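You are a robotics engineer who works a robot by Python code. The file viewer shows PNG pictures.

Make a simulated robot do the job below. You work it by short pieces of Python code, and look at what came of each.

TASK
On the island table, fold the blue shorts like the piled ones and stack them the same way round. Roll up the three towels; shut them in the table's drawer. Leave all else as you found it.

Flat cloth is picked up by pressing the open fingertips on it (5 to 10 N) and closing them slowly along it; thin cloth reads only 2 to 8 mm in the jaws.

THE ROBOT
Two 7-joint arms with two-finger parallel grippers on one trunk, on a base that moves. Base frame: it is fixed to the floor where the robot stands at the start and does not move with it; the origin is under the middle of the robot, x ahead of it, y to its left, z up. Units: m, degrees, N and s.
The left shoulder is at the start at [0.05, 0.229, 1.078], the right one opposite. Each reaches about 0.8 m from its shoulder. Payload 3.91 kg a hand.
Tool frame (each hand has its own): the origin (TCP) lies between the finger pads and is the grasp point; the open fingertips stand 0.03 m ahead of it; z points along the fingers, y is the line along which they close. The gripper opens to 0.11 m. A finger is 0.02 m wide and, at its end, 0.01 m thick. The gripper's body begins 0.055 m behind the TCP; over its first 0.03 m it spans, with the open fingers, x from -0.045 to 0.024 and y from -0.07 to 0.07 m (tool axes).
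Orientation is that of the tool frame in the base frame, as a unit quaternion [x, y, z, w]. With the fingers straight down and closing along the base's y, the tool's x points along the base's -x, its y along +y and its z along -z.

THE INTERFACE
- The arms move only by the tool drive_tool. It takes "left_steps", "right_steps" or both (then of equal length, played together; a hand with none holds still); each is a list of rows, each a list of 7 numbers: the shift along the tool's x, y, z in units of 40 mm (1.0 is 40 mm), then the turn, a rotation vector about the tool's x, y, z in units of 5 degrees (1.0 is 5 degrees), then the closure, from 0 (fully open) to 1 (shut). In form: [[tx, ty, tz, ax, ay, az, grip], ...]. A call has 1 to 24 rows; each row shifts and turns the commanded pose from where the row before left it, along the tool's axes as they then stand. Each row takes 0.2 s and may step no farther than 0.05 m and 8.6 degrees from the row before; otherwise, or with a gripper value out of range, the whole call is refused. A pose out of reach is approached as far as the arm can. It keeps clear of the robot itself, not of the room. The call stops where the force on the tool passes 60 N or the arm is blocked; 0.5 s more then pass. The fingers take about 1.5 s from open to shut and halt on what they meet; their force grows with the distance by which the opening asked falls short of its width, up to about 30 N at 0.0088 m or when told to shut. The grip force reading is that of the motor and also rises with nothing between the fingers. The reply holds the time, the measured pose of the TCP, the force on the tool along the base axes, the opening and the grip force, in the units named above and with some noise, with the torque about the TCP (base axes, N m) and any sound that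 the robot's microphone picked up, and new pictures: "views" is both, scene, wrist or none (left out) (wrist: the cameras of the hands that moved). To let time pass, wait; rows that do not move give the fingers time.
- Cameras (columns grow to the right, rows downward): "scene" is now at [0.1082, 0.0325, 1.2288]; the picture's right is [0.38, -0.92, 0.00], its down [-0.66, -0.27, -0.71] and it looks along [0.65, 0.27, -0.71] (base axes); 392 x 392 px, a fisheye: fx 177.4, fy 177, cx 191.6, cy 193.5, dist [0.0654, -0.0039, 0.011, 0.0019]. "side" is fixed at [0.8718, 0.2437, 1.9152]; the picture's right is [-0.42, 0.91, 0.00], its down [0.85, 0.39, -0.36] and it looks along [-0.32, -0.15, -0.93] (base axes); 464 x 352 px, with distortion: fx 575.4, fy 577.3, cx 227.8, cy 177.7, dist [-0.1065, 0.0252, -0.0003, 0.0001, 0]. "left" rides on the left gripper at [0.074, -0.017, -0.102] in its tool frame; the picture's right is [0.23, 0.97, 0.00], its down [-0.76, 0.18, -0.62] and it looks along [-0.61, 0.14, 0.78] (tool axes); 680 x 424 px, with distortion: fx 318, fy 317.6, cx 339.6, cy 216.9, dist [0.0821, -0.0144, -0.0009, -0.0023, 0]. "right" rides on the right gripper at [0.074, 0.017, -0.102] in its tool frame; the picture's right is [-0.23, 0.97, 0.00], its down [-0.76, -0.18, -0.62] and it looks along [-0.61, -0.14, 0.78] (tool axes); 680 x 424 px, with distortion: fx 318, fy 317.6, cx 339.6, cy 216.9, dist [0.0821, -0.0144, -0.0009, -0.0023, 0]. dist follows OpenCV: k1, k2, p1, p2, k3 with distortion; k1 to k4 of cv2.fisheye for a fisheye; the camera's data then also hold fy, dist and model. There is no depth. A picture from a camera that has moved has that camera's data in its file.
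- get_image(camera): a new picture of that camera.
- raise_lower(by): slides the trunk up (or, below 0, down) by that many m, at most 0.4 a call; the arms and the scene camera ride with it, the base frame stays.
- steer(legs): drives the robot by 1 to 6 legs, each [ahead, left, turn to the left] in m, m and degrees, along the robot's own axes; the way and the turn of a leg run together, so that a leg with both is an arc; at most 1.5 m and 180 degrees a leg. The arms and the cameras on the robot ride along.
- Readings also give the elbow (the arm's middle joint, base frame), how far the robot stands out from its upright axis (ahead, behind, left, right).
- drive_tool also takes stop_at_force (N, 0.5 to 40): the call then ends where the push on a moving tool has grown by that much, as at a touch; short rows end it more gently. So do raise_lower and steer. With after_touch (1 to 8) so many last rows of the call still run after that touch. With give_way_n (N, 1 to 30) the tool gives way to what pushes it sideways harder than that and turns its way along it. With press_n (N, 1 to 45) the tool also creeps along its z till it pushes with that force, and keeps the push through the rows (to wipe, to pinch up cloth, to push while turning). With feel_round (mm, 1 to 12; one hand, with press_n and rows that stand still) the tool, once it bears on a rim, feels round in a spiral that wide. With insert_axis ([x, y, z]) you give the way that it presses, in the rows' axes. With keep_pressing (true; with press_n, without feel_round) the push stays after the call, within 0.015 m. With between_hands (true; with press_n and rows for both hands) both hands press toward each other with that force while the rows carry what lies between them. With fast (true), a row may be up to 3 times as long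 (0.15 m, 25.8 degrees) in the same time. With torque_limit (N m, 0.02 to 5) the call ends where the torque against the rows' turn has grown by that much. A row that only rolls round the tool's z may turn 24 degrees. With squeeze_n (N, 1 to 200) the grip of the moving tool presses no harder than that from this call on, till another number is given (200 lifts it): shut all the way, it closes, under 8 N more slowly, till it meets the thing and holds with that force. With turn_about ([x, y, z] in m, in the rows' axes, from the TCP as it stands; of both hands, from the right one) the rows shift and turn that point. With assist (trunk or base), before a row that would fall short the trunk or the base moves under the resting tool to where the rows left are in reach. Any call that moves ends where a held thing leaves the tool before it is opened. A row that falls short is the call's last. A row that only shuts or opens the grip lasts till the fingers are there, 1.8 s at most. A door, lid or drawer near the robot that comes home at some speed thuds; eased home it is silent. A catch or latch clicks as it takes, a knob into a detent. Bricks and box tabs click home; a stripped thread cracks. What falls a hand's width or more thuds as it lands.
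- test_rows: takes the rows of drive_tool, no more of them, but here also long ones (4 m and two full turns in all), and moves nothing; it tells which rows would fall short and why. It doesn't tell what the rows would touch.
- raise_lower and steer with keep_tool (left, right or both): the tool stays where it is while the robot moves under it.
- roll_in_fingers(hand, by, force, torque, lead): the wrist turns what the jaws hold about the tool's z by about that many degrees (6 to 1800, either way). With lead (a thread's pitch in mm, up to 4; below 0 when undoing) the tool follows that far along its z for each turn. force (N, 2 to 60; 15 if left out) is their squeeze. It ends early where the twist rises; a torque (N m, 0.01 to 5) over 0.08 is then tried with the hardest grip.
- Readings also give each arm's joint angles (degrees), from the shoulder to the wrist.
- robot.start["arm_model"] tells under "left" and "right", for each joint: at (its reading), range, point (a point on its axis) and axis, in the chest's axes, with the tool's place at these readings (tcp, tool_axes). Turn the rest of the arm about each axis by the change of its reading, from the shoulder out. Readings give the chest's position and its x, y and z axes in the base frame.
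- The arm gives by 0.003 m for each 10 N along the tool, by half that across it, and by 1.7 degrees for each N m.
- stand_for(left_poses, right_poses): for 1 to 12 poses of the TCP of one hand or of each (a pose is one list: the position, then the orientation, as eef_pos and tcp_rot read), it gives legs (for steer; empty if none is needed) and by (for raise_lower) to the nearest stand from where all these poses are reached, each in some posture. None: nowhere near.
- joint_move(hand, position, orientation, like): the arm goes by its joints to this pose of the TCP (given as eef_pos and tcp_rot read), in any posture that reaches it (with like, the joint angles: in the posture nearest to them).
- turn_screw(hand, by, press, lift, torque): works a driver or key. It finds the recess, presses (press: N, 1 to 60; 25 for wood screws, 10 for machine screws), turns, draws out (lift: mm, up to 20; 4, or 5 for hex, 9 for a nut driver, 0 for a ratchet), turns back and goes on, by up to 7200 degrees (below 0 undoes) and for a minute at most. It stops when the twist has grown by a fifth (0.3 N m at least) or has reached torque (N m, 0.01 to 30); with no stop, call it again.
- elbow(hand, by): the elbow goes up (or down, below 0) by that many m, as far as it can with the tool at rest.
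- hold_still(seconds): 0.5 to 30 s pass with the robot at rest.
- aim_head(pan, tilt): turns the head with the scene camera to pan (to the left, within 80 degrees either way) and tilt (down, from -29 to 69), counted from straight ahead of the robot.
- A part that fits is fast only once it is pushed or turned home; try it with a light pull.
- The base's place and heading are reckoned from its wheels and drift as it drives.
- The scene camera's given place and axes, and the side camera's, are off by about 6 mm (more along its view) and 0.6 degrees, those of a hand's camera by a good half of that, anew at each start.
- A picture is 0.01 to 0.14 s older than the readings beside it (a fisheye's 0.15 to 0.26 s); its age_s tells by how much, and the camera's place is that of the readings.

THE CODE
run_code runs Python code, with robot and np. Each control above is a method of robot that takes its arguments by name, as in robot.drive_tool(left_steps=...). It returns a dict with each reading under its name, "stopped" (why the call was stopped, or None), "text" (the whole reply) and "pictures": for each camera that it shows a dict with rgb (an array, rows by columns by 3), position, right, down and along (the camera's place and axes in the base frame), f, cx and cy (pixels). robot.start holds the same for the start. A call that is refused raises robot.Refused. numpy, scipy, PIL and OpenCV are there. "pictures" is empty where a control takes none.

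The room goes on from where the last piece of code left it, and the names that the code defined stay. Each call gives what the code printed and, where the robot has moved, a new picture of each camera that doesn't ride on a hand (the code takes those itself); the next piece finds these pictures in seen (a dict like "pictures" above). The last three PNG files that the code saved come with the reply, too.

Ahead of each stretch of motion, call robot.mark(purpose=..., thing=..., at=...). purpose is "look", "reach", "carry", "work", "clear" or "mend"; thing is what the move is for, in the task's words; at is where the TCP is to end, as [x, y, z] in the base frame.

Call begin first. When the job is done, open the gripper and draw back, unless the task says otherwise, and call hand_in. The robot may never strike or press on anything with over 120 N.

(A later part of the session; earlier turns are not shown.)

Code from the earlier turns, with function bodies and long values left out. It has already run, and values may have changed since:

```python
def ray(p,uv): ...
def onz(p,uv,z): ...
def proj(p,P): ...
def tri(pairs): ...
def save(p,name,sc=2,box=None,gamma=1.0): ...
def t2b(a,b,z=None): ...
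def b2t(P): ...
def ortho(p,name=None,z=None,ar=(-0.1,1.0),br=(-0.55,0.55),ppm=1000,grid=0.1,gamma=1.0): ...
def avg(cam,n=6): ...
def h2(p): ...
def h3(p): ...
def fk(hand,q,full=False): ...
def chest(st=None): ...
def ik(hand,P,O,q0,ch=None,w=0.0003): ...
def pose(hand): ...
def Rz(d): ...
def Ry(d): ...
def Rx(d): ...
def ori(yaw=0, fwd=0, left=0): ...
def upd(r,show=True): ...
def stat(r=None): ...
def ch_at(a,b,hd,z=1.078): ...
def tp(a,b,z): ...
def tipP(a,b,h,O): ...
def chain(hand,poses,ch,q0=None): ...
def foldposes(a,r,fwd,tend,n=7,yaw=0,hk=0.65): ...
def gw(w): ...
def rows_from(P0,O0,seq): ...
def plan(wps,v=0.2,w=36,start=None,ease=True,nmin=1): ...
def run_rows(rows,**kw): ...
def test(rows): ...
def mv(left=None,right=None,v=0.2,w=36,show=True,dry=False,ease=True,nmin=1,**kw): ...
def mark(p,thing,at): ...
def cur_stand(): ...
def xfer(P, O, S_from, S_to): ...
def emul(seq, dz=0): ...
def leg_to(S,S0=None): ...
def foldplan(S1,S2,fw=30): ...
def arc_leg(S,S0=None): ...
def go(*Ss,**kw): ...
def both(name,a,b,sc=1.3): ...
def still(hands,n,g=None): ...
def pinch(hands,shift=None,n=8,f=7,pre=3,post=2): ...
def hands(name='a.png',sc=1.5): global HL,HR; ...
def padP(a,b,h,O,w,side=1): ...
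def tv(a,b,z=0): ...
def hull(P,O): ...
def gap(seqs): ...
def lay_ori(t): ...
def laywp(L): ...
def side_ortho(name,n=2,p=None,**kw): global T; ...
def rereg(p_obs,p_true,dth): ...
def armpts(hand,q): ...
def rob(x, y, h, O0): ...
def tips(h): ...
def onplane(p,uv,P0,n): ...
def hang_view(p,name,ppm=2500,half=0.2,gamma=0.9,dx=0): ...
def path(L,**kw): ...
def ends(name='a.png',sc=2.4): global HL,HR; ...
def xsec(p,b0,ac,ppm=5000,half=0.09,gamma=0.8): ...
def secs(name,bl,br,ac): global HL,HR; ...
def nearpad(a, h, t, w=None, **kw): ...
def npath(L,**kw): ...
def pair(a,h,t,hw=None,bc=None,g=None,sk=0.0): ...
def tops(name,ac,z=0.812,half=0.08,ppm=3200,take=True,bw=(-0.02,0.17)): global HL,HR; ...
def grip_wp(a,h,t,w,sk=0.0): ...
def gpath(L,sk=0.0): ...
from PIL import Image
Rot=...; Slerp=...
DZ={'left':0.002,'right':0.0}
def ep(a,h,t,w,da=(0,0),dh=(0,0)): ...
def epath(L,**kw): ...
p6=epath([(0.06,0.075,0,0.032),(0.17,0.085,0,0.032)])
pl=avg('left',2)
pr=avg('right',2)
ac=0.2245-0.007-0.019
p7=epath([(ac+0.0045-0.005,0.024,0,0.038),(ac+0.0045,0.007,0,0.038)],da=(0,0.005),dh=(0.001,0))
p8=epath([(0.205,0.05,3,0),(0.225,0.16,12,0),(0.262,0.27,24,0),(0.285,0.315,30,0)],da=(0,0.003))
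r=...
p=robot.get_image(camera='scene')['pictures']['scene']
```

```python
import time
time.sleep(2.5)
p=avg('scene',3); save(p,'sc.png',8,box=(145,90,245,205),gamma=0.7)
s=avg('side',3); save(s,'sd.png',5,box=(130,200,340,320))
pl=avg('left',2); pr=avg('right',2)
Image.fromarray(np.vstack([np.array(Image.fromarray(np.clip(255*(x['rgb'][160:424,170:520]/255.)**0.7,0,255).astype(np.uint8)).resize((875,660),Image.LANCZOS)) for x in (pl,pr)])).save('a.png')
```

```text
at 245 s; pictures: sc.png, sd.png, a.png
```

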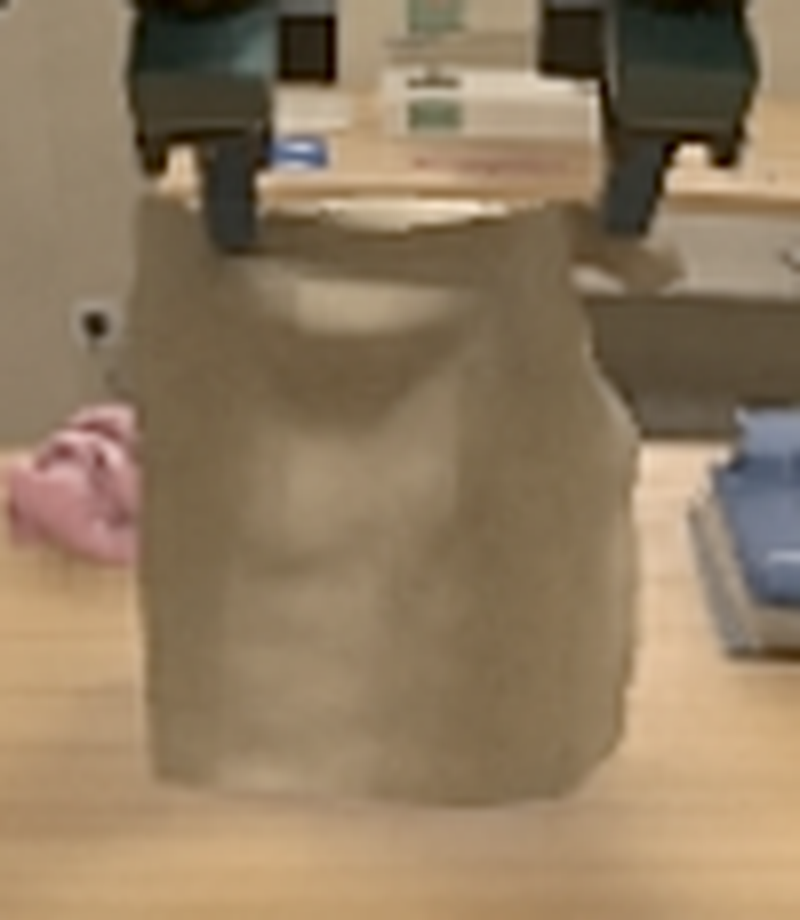

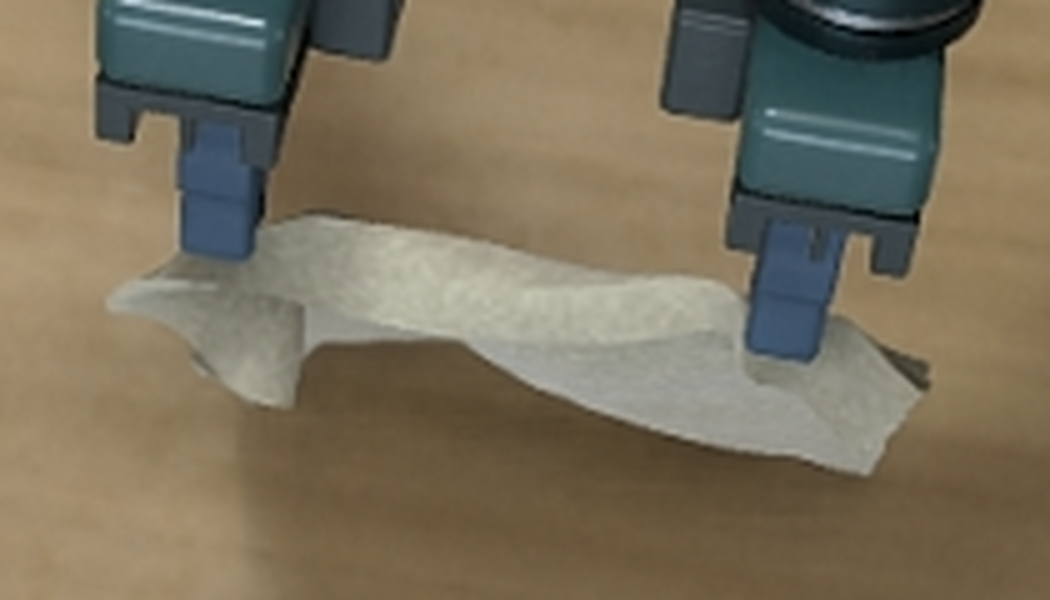

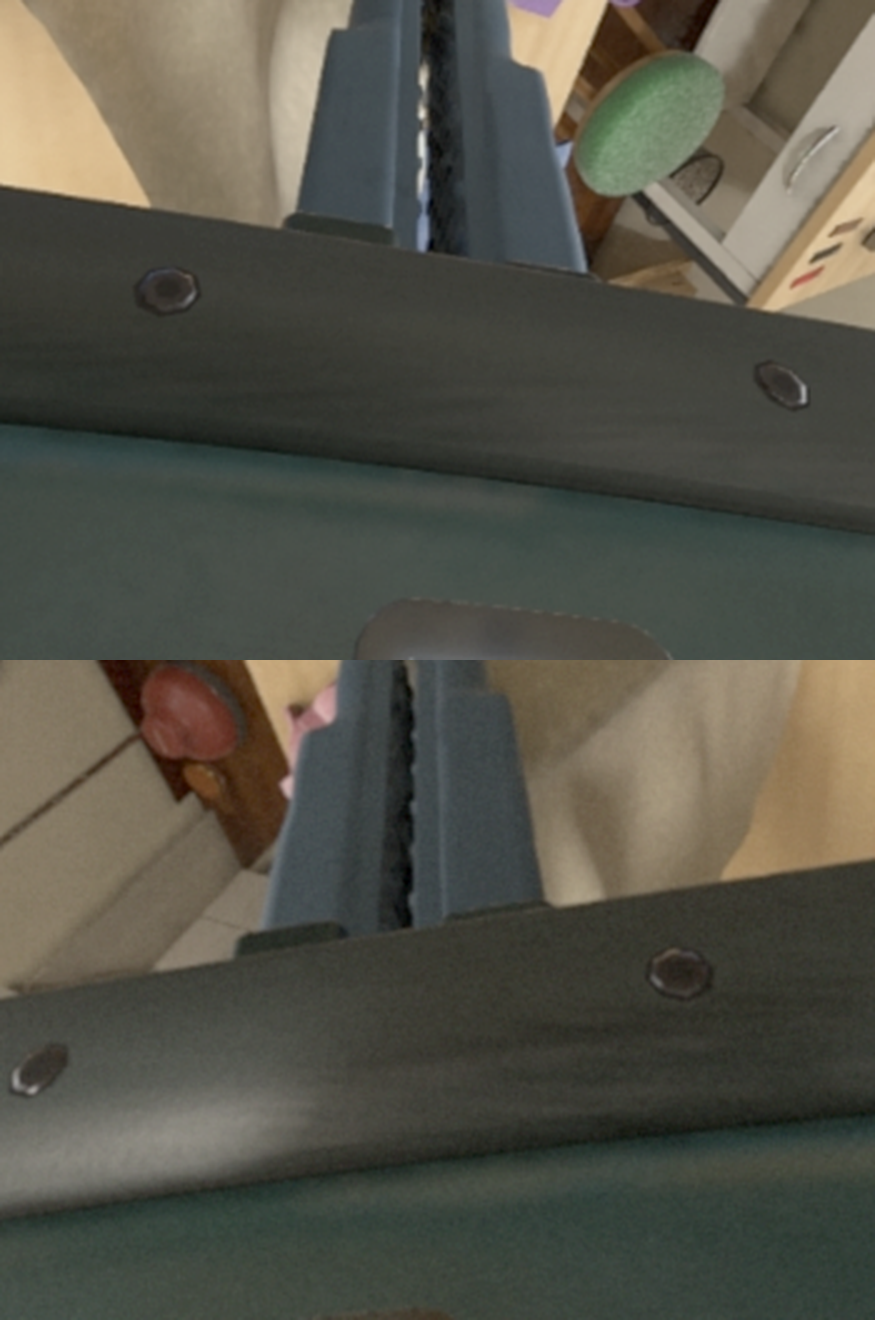

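```python
HWt=0.081
p9=epath([(0.262,0.285,28,0),(0.185,0.205,18,0),(0.095,0.118,0,0),(0.012,0.046,-22,0)],da=(0,0.003))
r=mv(**p9,dry=True,v=0.14)
if 'every row' in r['text']:
    mark('work','beige towel',p9['left'][-1][0])
    r=mv(**p9,v=0.14)
side_ortho('s0.png',n=3,ar=(-0.06,0.32),br=(-0.1,0.25),ppm=2600,grid=0.02)
hands('a.png')
```

```text
14 rows: every row is in reach
l tab [0.0191 0.1558 0.8757] z [-0.3656  0.0009 -0.9308] F [1.7, -5.4, 0.6] w 0.0042 gf 19.3 q [ 79  20 -89  83  99 -96 -27]
r tab [ 0.0177 -0.0045  0.8728] z [-0.3656 -0.0005 -0.9308] F [-0.8, 4.3, 0.2] w 0.0026 gf 29.6 q [ 77  27 -87  87  97 -97 -29]
base [-0.4067  0.0972] 0.0 chest z 1.1362 t 249.3
  > left joints allow a turn about the tool's z of: [140.0, -200.0]
  > right joints allow a turn about the tool's z of: [200.0, -140.0]
  err left 1.2 mm 0.6 deg
  err right 1.2 mm 0.7 deg
at 250 s; pictures: scene, side, s0.png, a.png
```

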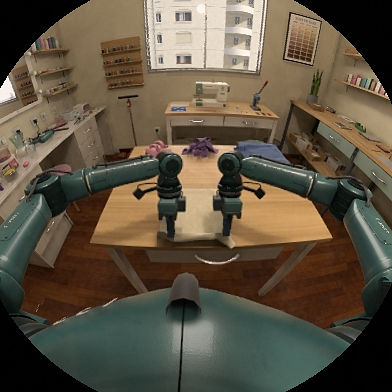

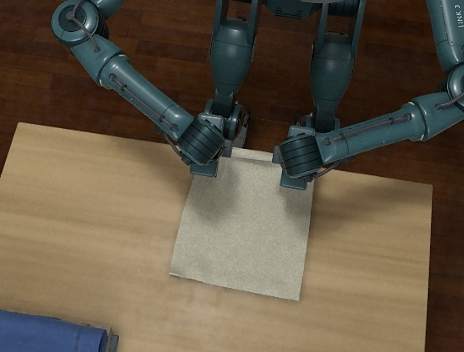

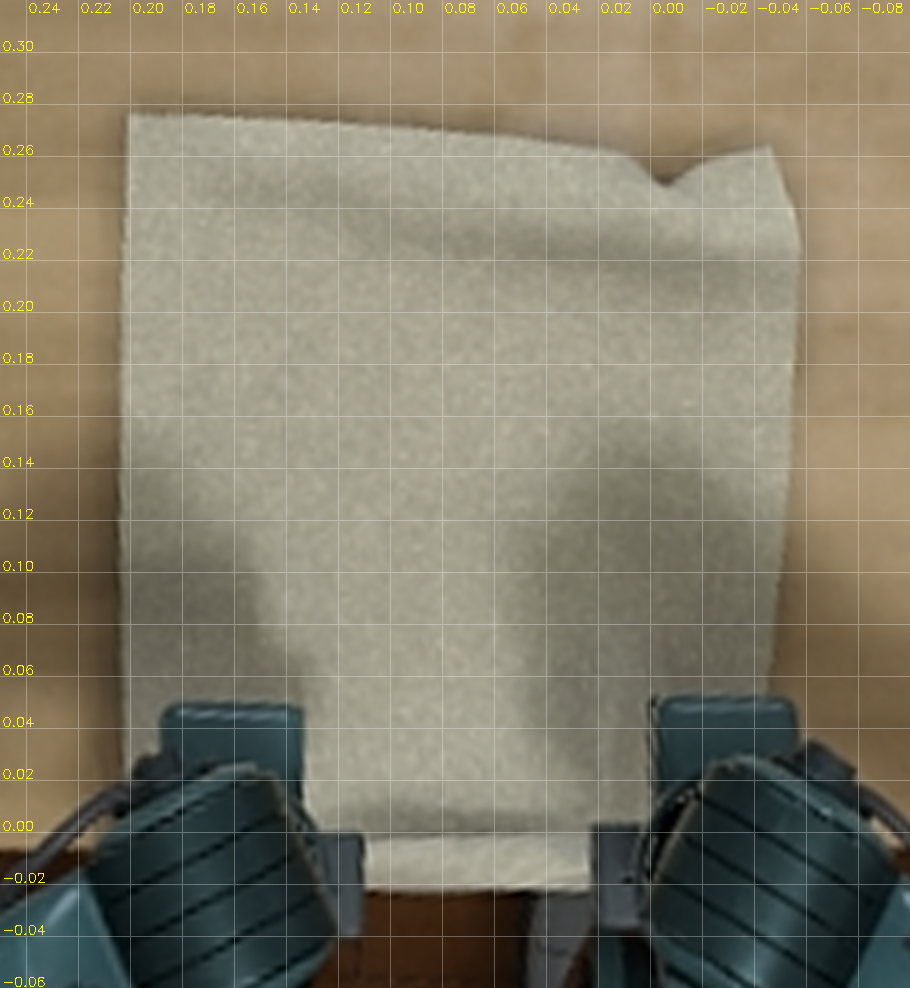

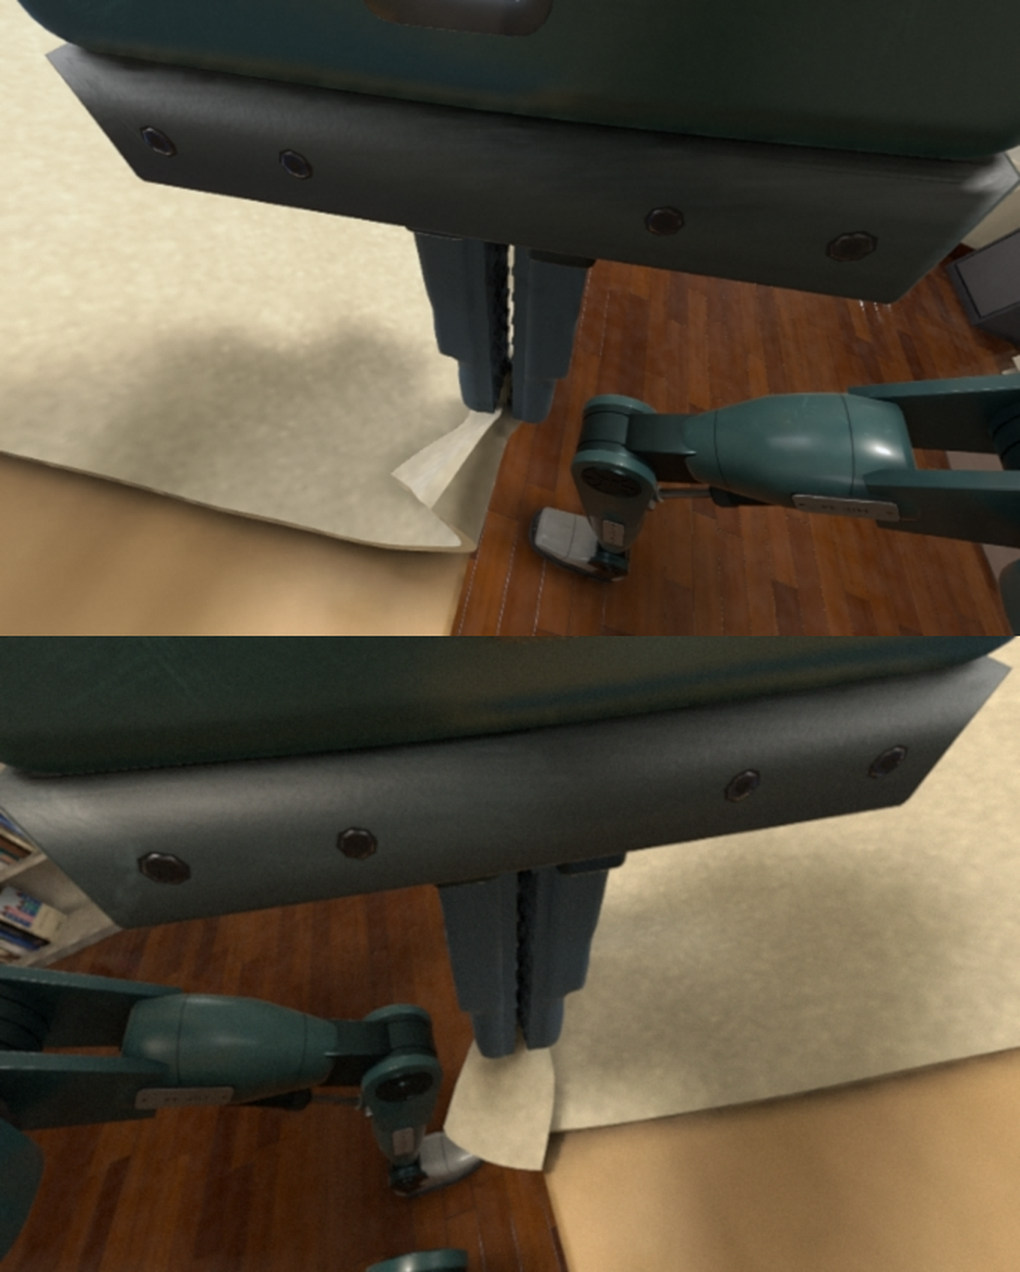

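```python
HWt=0.0795
p10=epath([(0.010,0.039,-36,0),(0.026,0.029,-47,0)],da=(0,0.003))
r=mv(**p10,dry=True,v=0.06)
if 'every row' in r['text']:
    mark('work','beige towel',p10['left'][-1][0])
    r=mv(**p10,v=0.06)
side_ortho('s0.png',n=3,ar=(-0.06,0.32),br=(-0.1,0.25),ppm=2600,grid=0.02)
hands('a.png')
p=avg('scene',3); save(p,'sc.png',8,box=(145,195,250,265),gamma=0.8)
```

```text
6 rows: every row is in reach
l tab [0.0432 0.1557 0.8508] z [-0.7328  0.0017 -0.6805] F [0.3, -4.2, 0.9] w 0.0042 gf 18.8 q [  74    2  -89   40  109 -114  -48]
r tab [ 0.0419 -0.0045  0.8492] z [-0.7323  0.0017 -0.6809] F [0.3, 1.4, 1.1] w 0.0026 gf 29.7 q [  76   11  -96   48  115 -112  -49]
base [-0.4067  0.0972] 0.0 chest z 1.1363 t 251.4
  > left joints allow a turn about the tool's z of: [120.0, -230.0]
  > right joints allow a turn about the tool's z of: [230.0, -120.0]
  err left 0.7 mm 0.2 deg
  err right 1.0 mm 0.5 deg
at 251 s; pictures: scene, side, s0.png, a.png, sc.png
```

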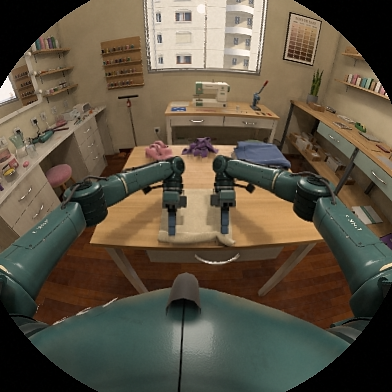

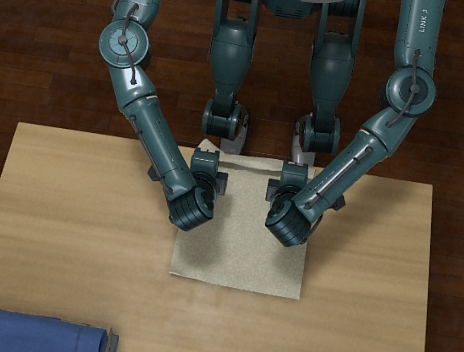

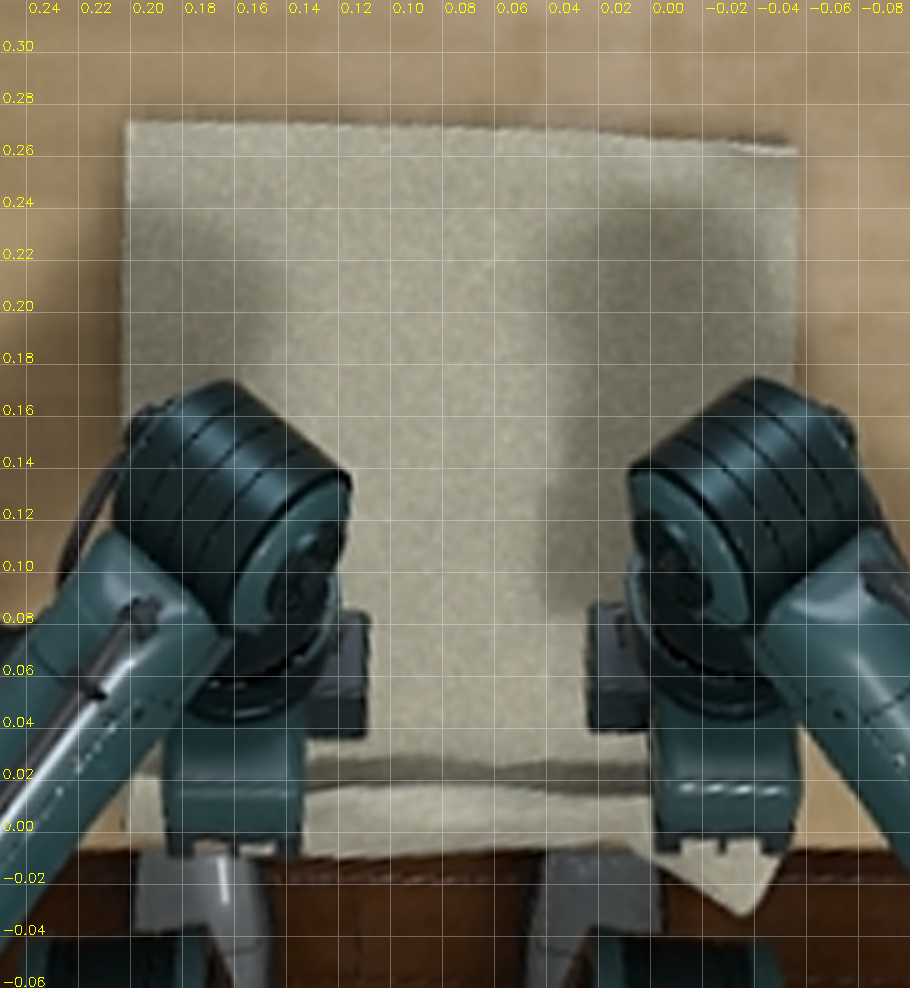

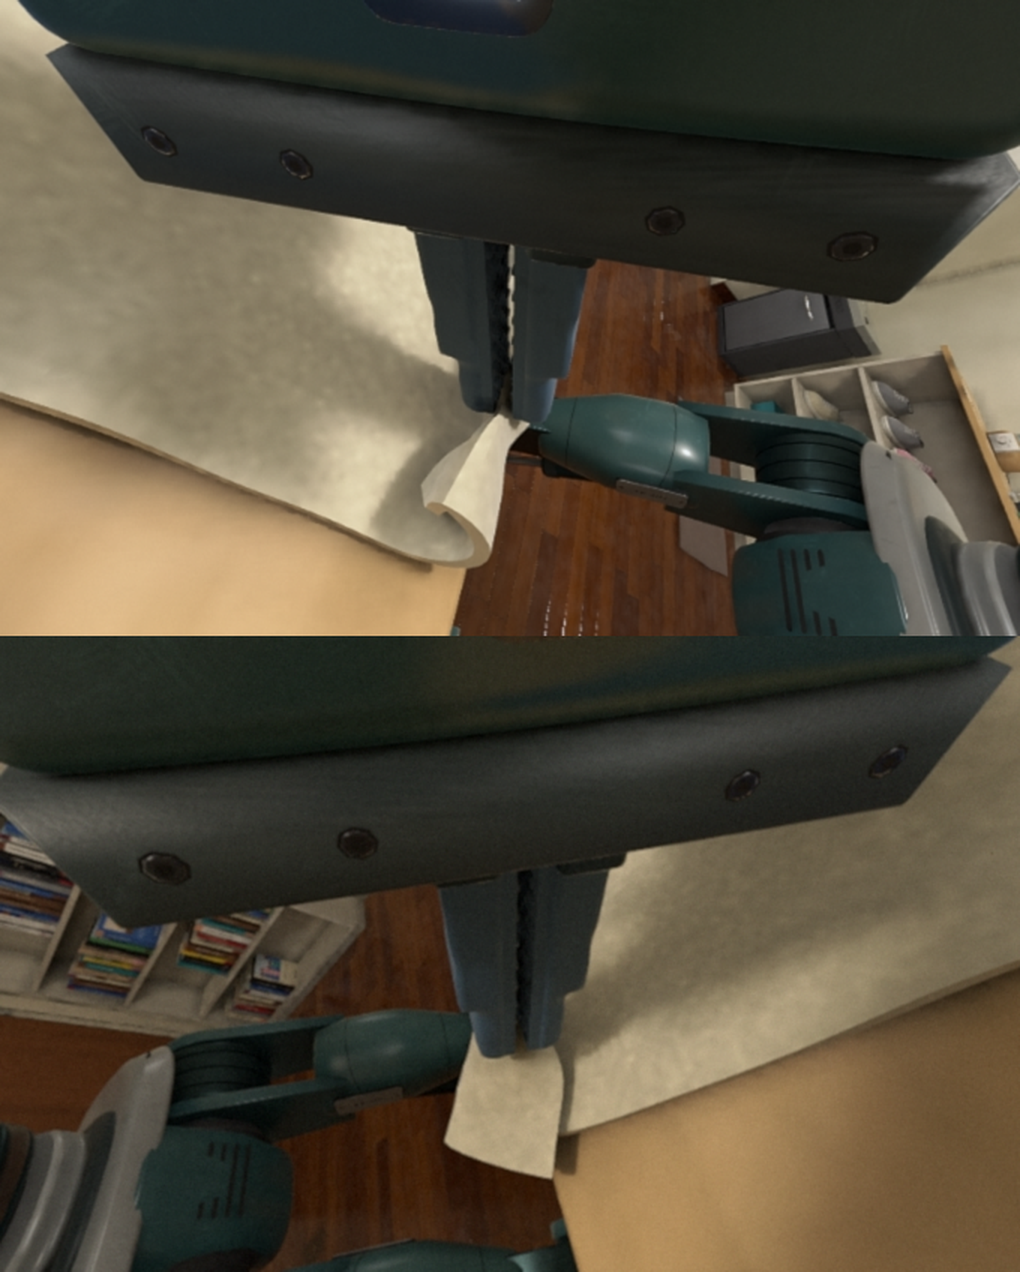

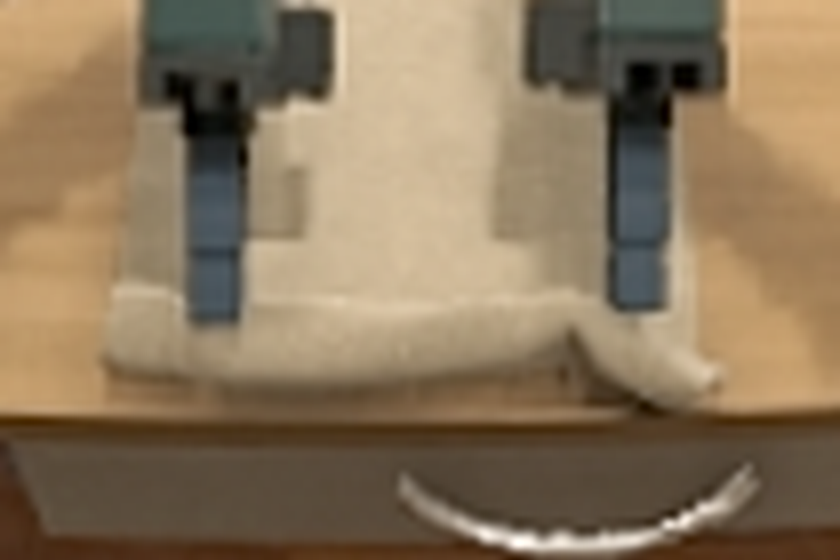

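```python
HWt=0.0785
p11=epath([(0.036,0.023,-45,0),(0.048,0.018,-42,0)],da=(0,0.005))
R2=[]
for (P,O,g),ang in zip(p11['right'],(-16,-25)):
    O2=O@Rot.from_euler('z',ang,degrees=True).as_matrix()
    R2.append((P,O2,g))
p11['right']=R2
r=mv(**p11,dry=True,v=0.05,w=25)
if 'every row' in r['text']:
    mark('work','beige towel',p11['left'][-1][0])
    r=mv(**p11,v=0.05,w=25)
hands('a.png')
p=avg('scene',3); save(p,'sc.png',8,box=(145,195,250,265),gamma=0.8)
side_ortho('s0.png',n=3,ar=(-0.06,0.32),br=(-0.1,0.25),ppm=2600,grid=0.02)
```

```text
7 rows: every row is in reach
l tab [0.0635 0.1562 0.8424] z [-0.6734 -0.0047 -0.7392] F [-0.1, -3.3, 0.9] w 0.0042 gf 19.2 q [  74    0  -90   34  106 -112  -53]
r tab [ 0.0642 -0.0029  0.8403] z [-0.6716 -0.0041 -0.7409] F [0.6, 1.4, 0.6] w 0.0026 gf 29.9 q [  76    8  -94   42  109 -110  -79]
base [-0.4067  0.0972] 0.0 chest z 1.1363 t 253.2
  > left joints allow a turn about the tool's z of: [120.0, -230.0]
  > right joints allow a turn about the tool's z of: [260.0, -90.0]
  err left 1.7 mm 0.4 deg
  err right 0.4 mm 0.3 deg
at 253 s; pictures: scene, side, a.png, sc.png, s0.png
```

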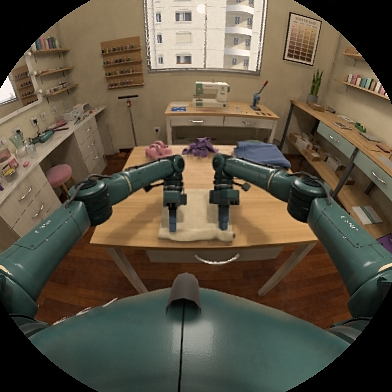

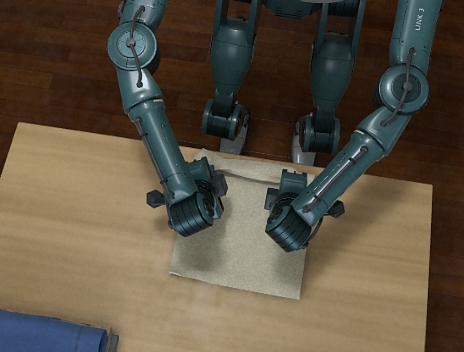

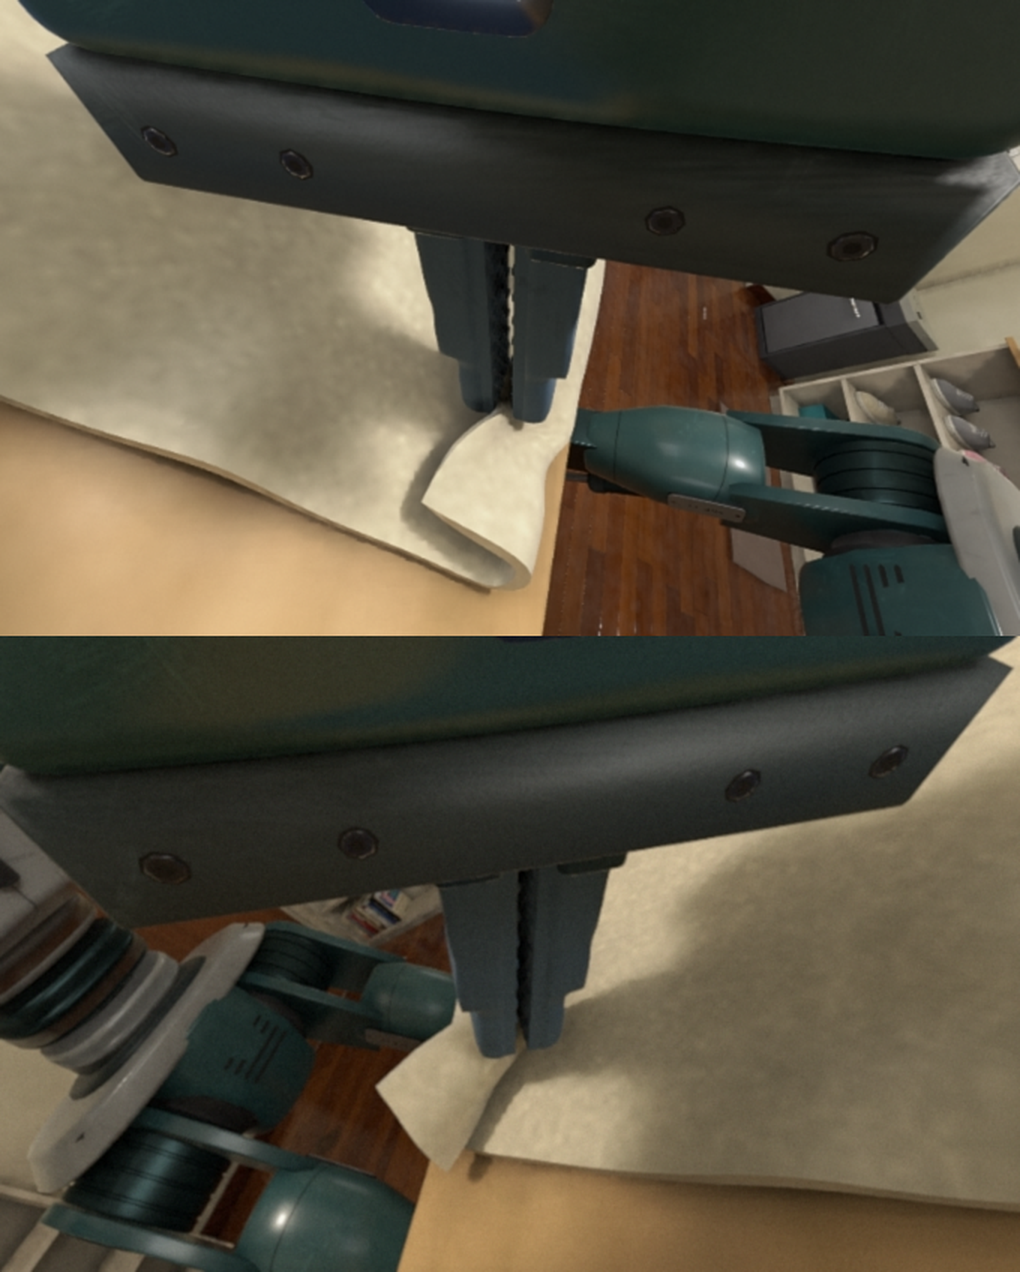

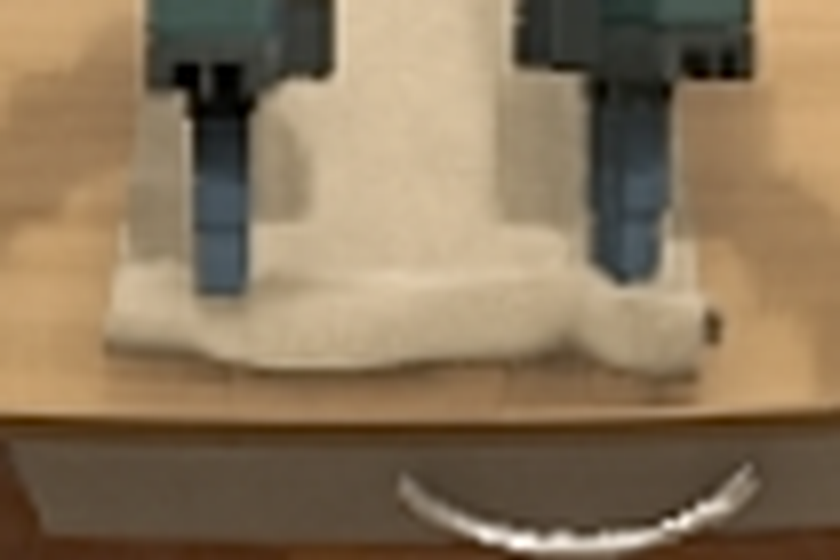

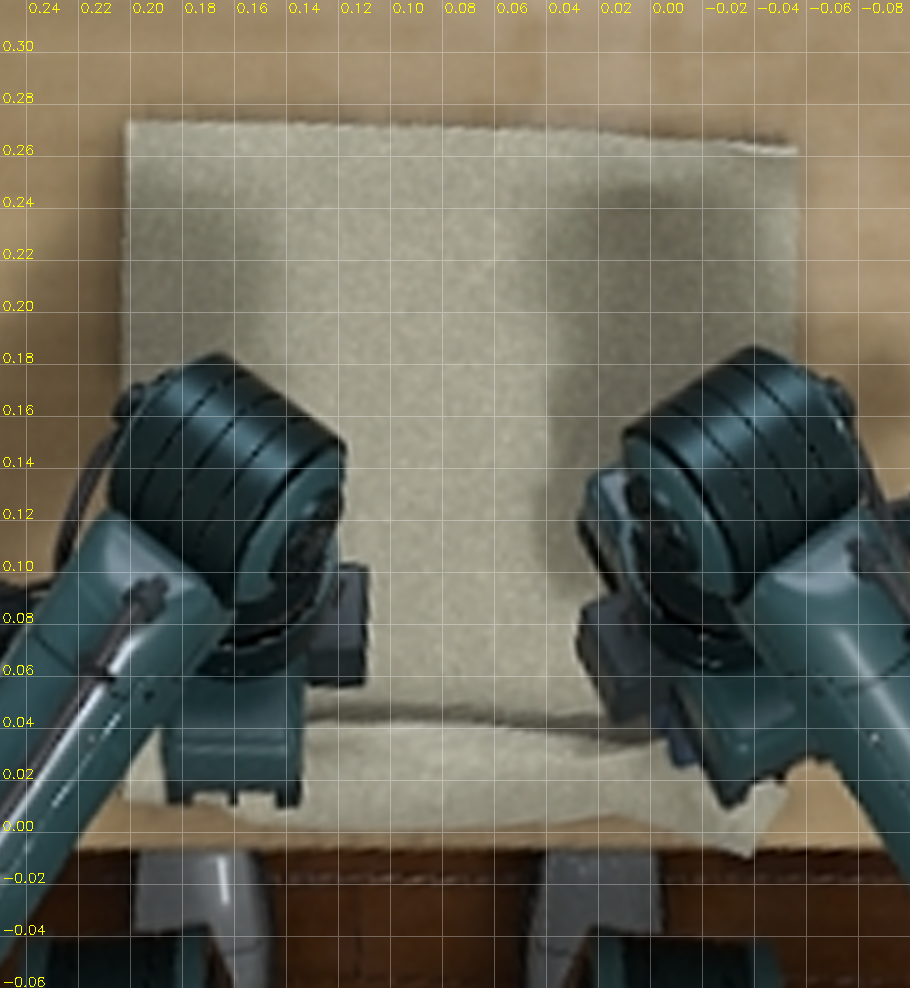

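```python
mark('clear','beige towel',ep(0.02,0.055,0,0.04)[0][0])
Pl,Ol=pose('left'); Pr,Or=pose('right')
r=mv(left=[(Pl,Ol,gw(0.014))],right=[(Pr,Or,gw(0.014))],show=False)
p12=epath([(0.055,0.032,-38,0.014),(0.045,0.05,-20,0.025),(0.02,0.058,5,0.04)],da=(0,0.003))
P,O,g=p12['right'][0]; p12['right'][0]=(P,O@Rot.from_euler('z',-20,degrees=True).as_matrix(),g)
P,O,g=p12['right'][1]; p12['right'][1]=(P,O@Rot.from_euler('z',-10,degrees=True).as_matrix(),g)
r=mv(**p12,v=0.1,w=40)
hands('a.png')
p=avg('scene',3); save(p,'sc.png',8,box=(145,195,250,265),gamma=0.8)
side_ortho('s0.png',n=3,ar=(-0.06,0.32),br=(-0.1,0.25),ppm=2600,grid=0.02)
```

```text
l tab [0.0129 0.154  0.8895] z [ 0.0907  0.0043 -0.9959] F [0.1, 0.2, 0.4] w 0.0413 gf 0.0 q [ 84  26 -94 106  78 -85  -9]
r tab [ 0.012  -0.0024  0.8879] z [ 0.0892  0.0032 -0.996 ] F [-0.2, -0.1, -0.3] w 0.0403 gf 0.0 q [ 88  34 -99 111  80 -80 -12]
base [-0.4067  0.0972] 0.0 chest z 1.1368 t 260.5
  > left joints allow a turn about the tool's z of: [160.0, -190.0]
  > right joints allow a turn about the tool's z of: [200.0, -160.0]
  err left 0.6 mm 0.4 deg
  err right 0.7 mm 0.2 deg
at 261 s; pictures: scene, side, a.png, sc.png, s0.png
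```

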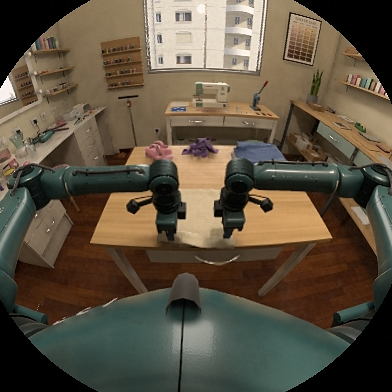

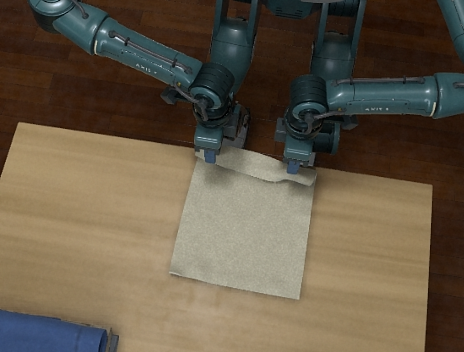

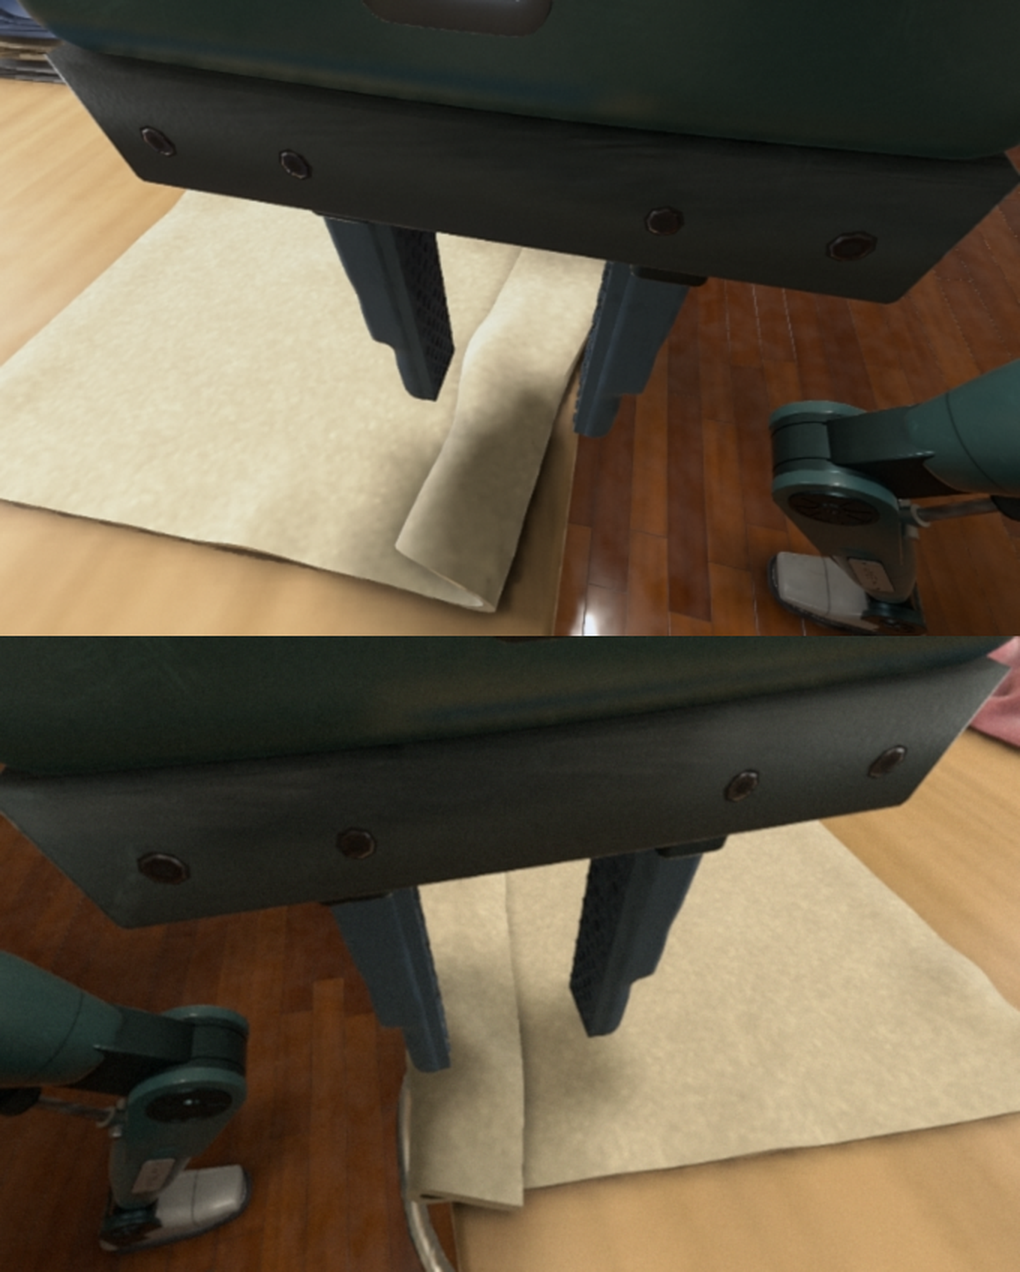

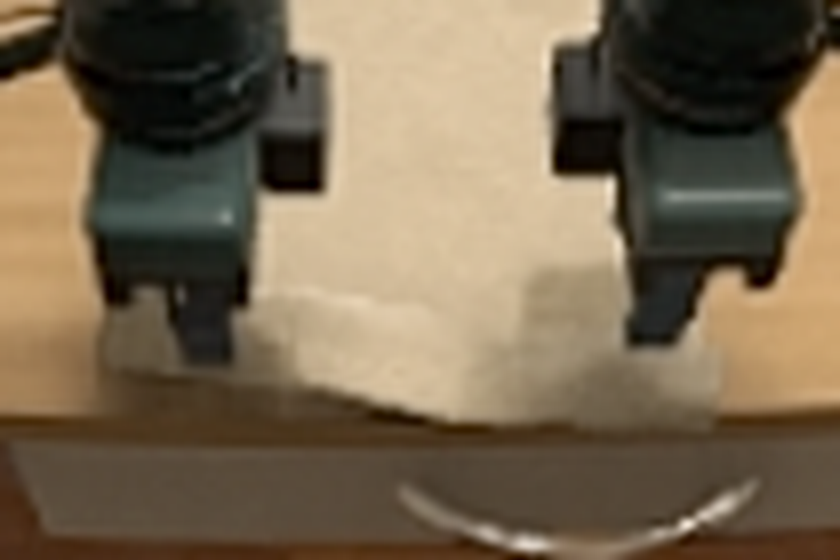

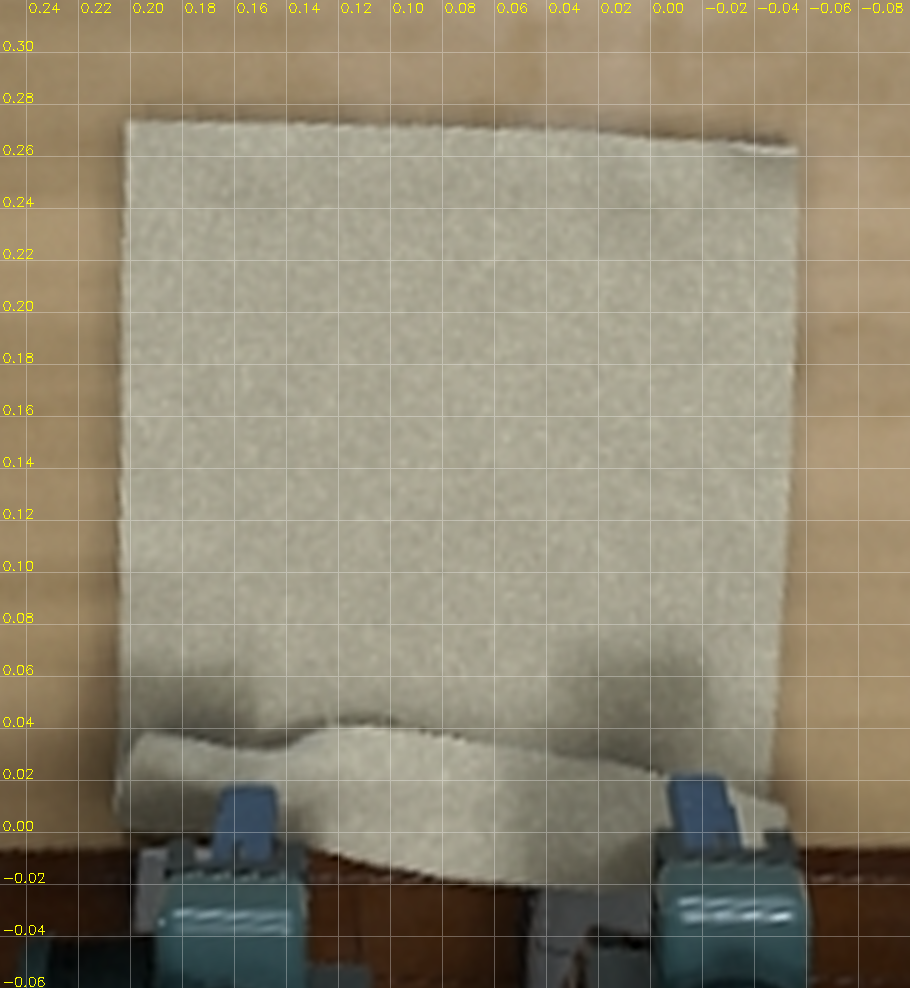

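```python
pl=avg('left',2); pr=avg('right',2)
print(b2t(pl['position']),b2t(pr['position']))
ortho(pl,'l.png',z=0.808,ar=(-0.05,0.09),br=(0.04,0.24),ppm=4500,grid=0.01)
ortho(pr,'r.png',z=0.808,ar=(-0.05,0.09),br=(-0.07,0.13),ppm=4500,grid=0.01)
side_ortho('s0.png',n=4,z=0.81,ar=(-0.05,0.09),br=(-0.08,0.23),ppm=3500,grid=0.01)
```

```text
[-0.0139  0.2272  0.9899] [-0.0155 -0.077   0.9874]
at 261 s; pictures: l.png, r.png, s0.png
```

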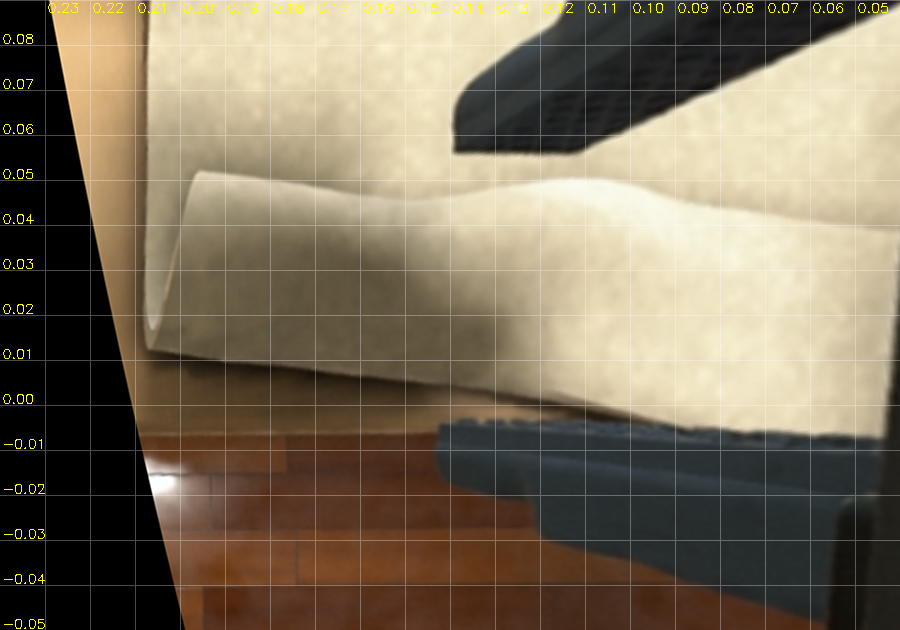

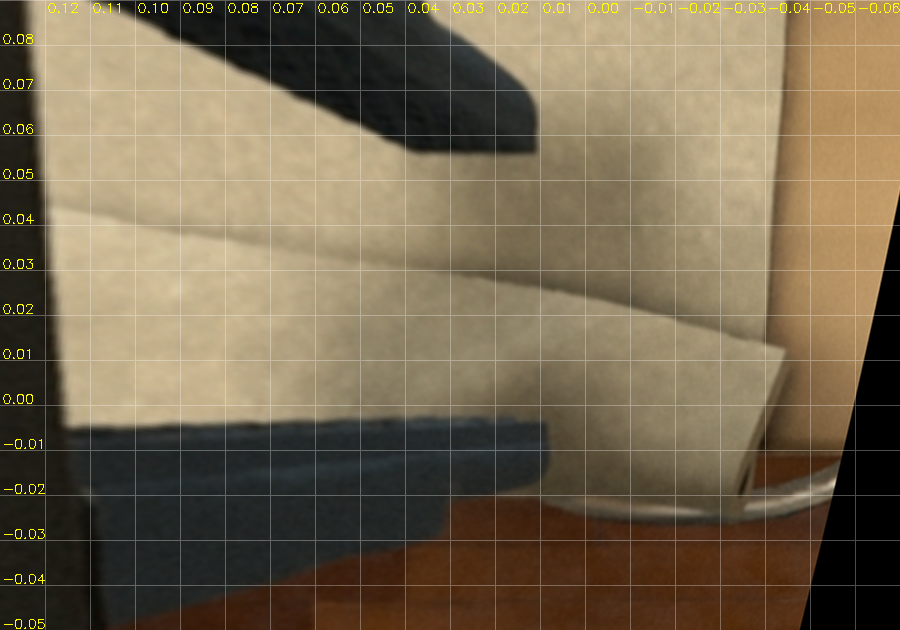

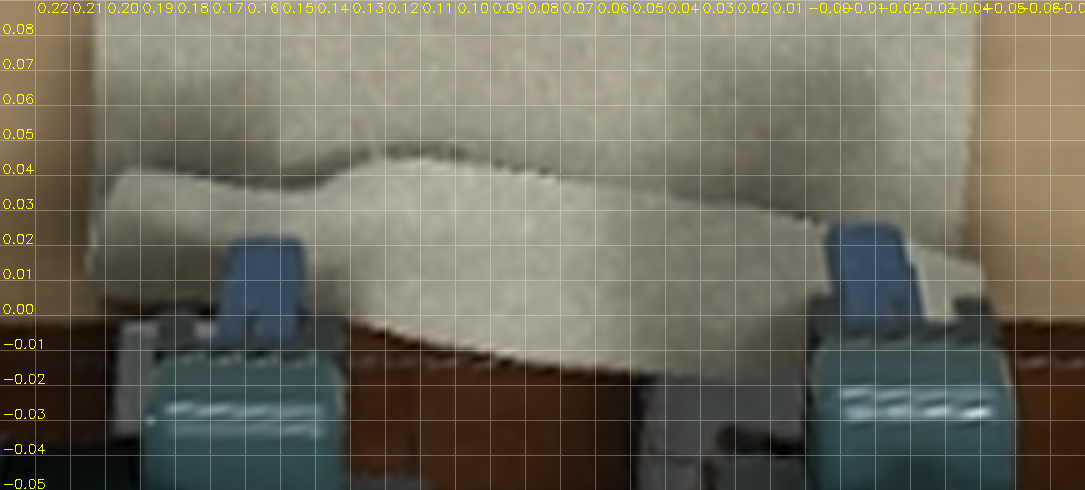

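```python
AE={'left':-0.0055,'right':-0.0095}
BC=0.084; HWt=0.075
def slide(a0,d,yaw=0.0,h0=0.007,n=5,f=2.5,db=(0,0),via=True):
    """press both closed hands on the cloth at a0 (from the edge) and slide them by d along a"""
    L={}
    for i,(hd,s) in enumerate((('left',1),('right',-1))):
        O=ori(-90*s-yaw,0,0)
        W=[(tipP(AE[hd]+a0[i],BC+s*HWt,h0+DZ[hd],O),O,gw(0.014))]
        if via: W=[(tipP(AE[hd]+a0[i]-0.004,BC+s*HWt,h0+0.028+DZ[hd],O),O,gw(0.014))]+W
        L[hd]=W
    mark('reach',THING,L['left'][-1][0])
    mv(**L,v=0.12,show=False)
    rows={}
    for i,(hd,s) in enumerate((('left',1),('right',-1))):
        P0,O0=pose(hd); O2=ori(-90*s,0,0)
        sl=Slerp([0,1],Rot.from_matrix([O0,O2]))
        ss=[0,0,0]+list((1-np.cos(np.pi*np.arange(1,n+1)/n))/2)
        rows[hd]=rows_from(P0,O0,[(P0+tv(d[i]*k,db[i]*k,0),sl(k).as_matrix(),gw(0.014)) for k in ss])
    mark('work',THING,pose('left')[0]+tv(d[0],0,0))
    run_rows(rows,press_n=f); stat()
THING='beige towel'
slide((0.078,0.062),(-0.030,-0.011),yaw=7,h0=0.006)
side_ortho('s0.png',n=3,ar=(-0.06,0.32),br=(-0.1,0.25),ppm=2600,grid=0.02)
hands('a.png')
```

```text
l tab [0.042  0.1599 0.8363] z [-0.0012  0.0016 -1.    ] F [0.9, -0.1, 1.9] w 0.0134 gf 0.1 q [ 79  24 -96  94  79 -80 -19]
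r tab [0.0419 0.0095 0.8324] z [ 0.0056 -0.0009 -1.    ] F [1.2, -0.3, 2.3] w 0.0138 gf 0.1 q [  82   28 -100   96   81  -77  -20]
base [-0.4067  0.0972] 0.0 chest z 1.1366 t 264.6
at 265 s; pictures: scene, side, s0.png, a.png
```

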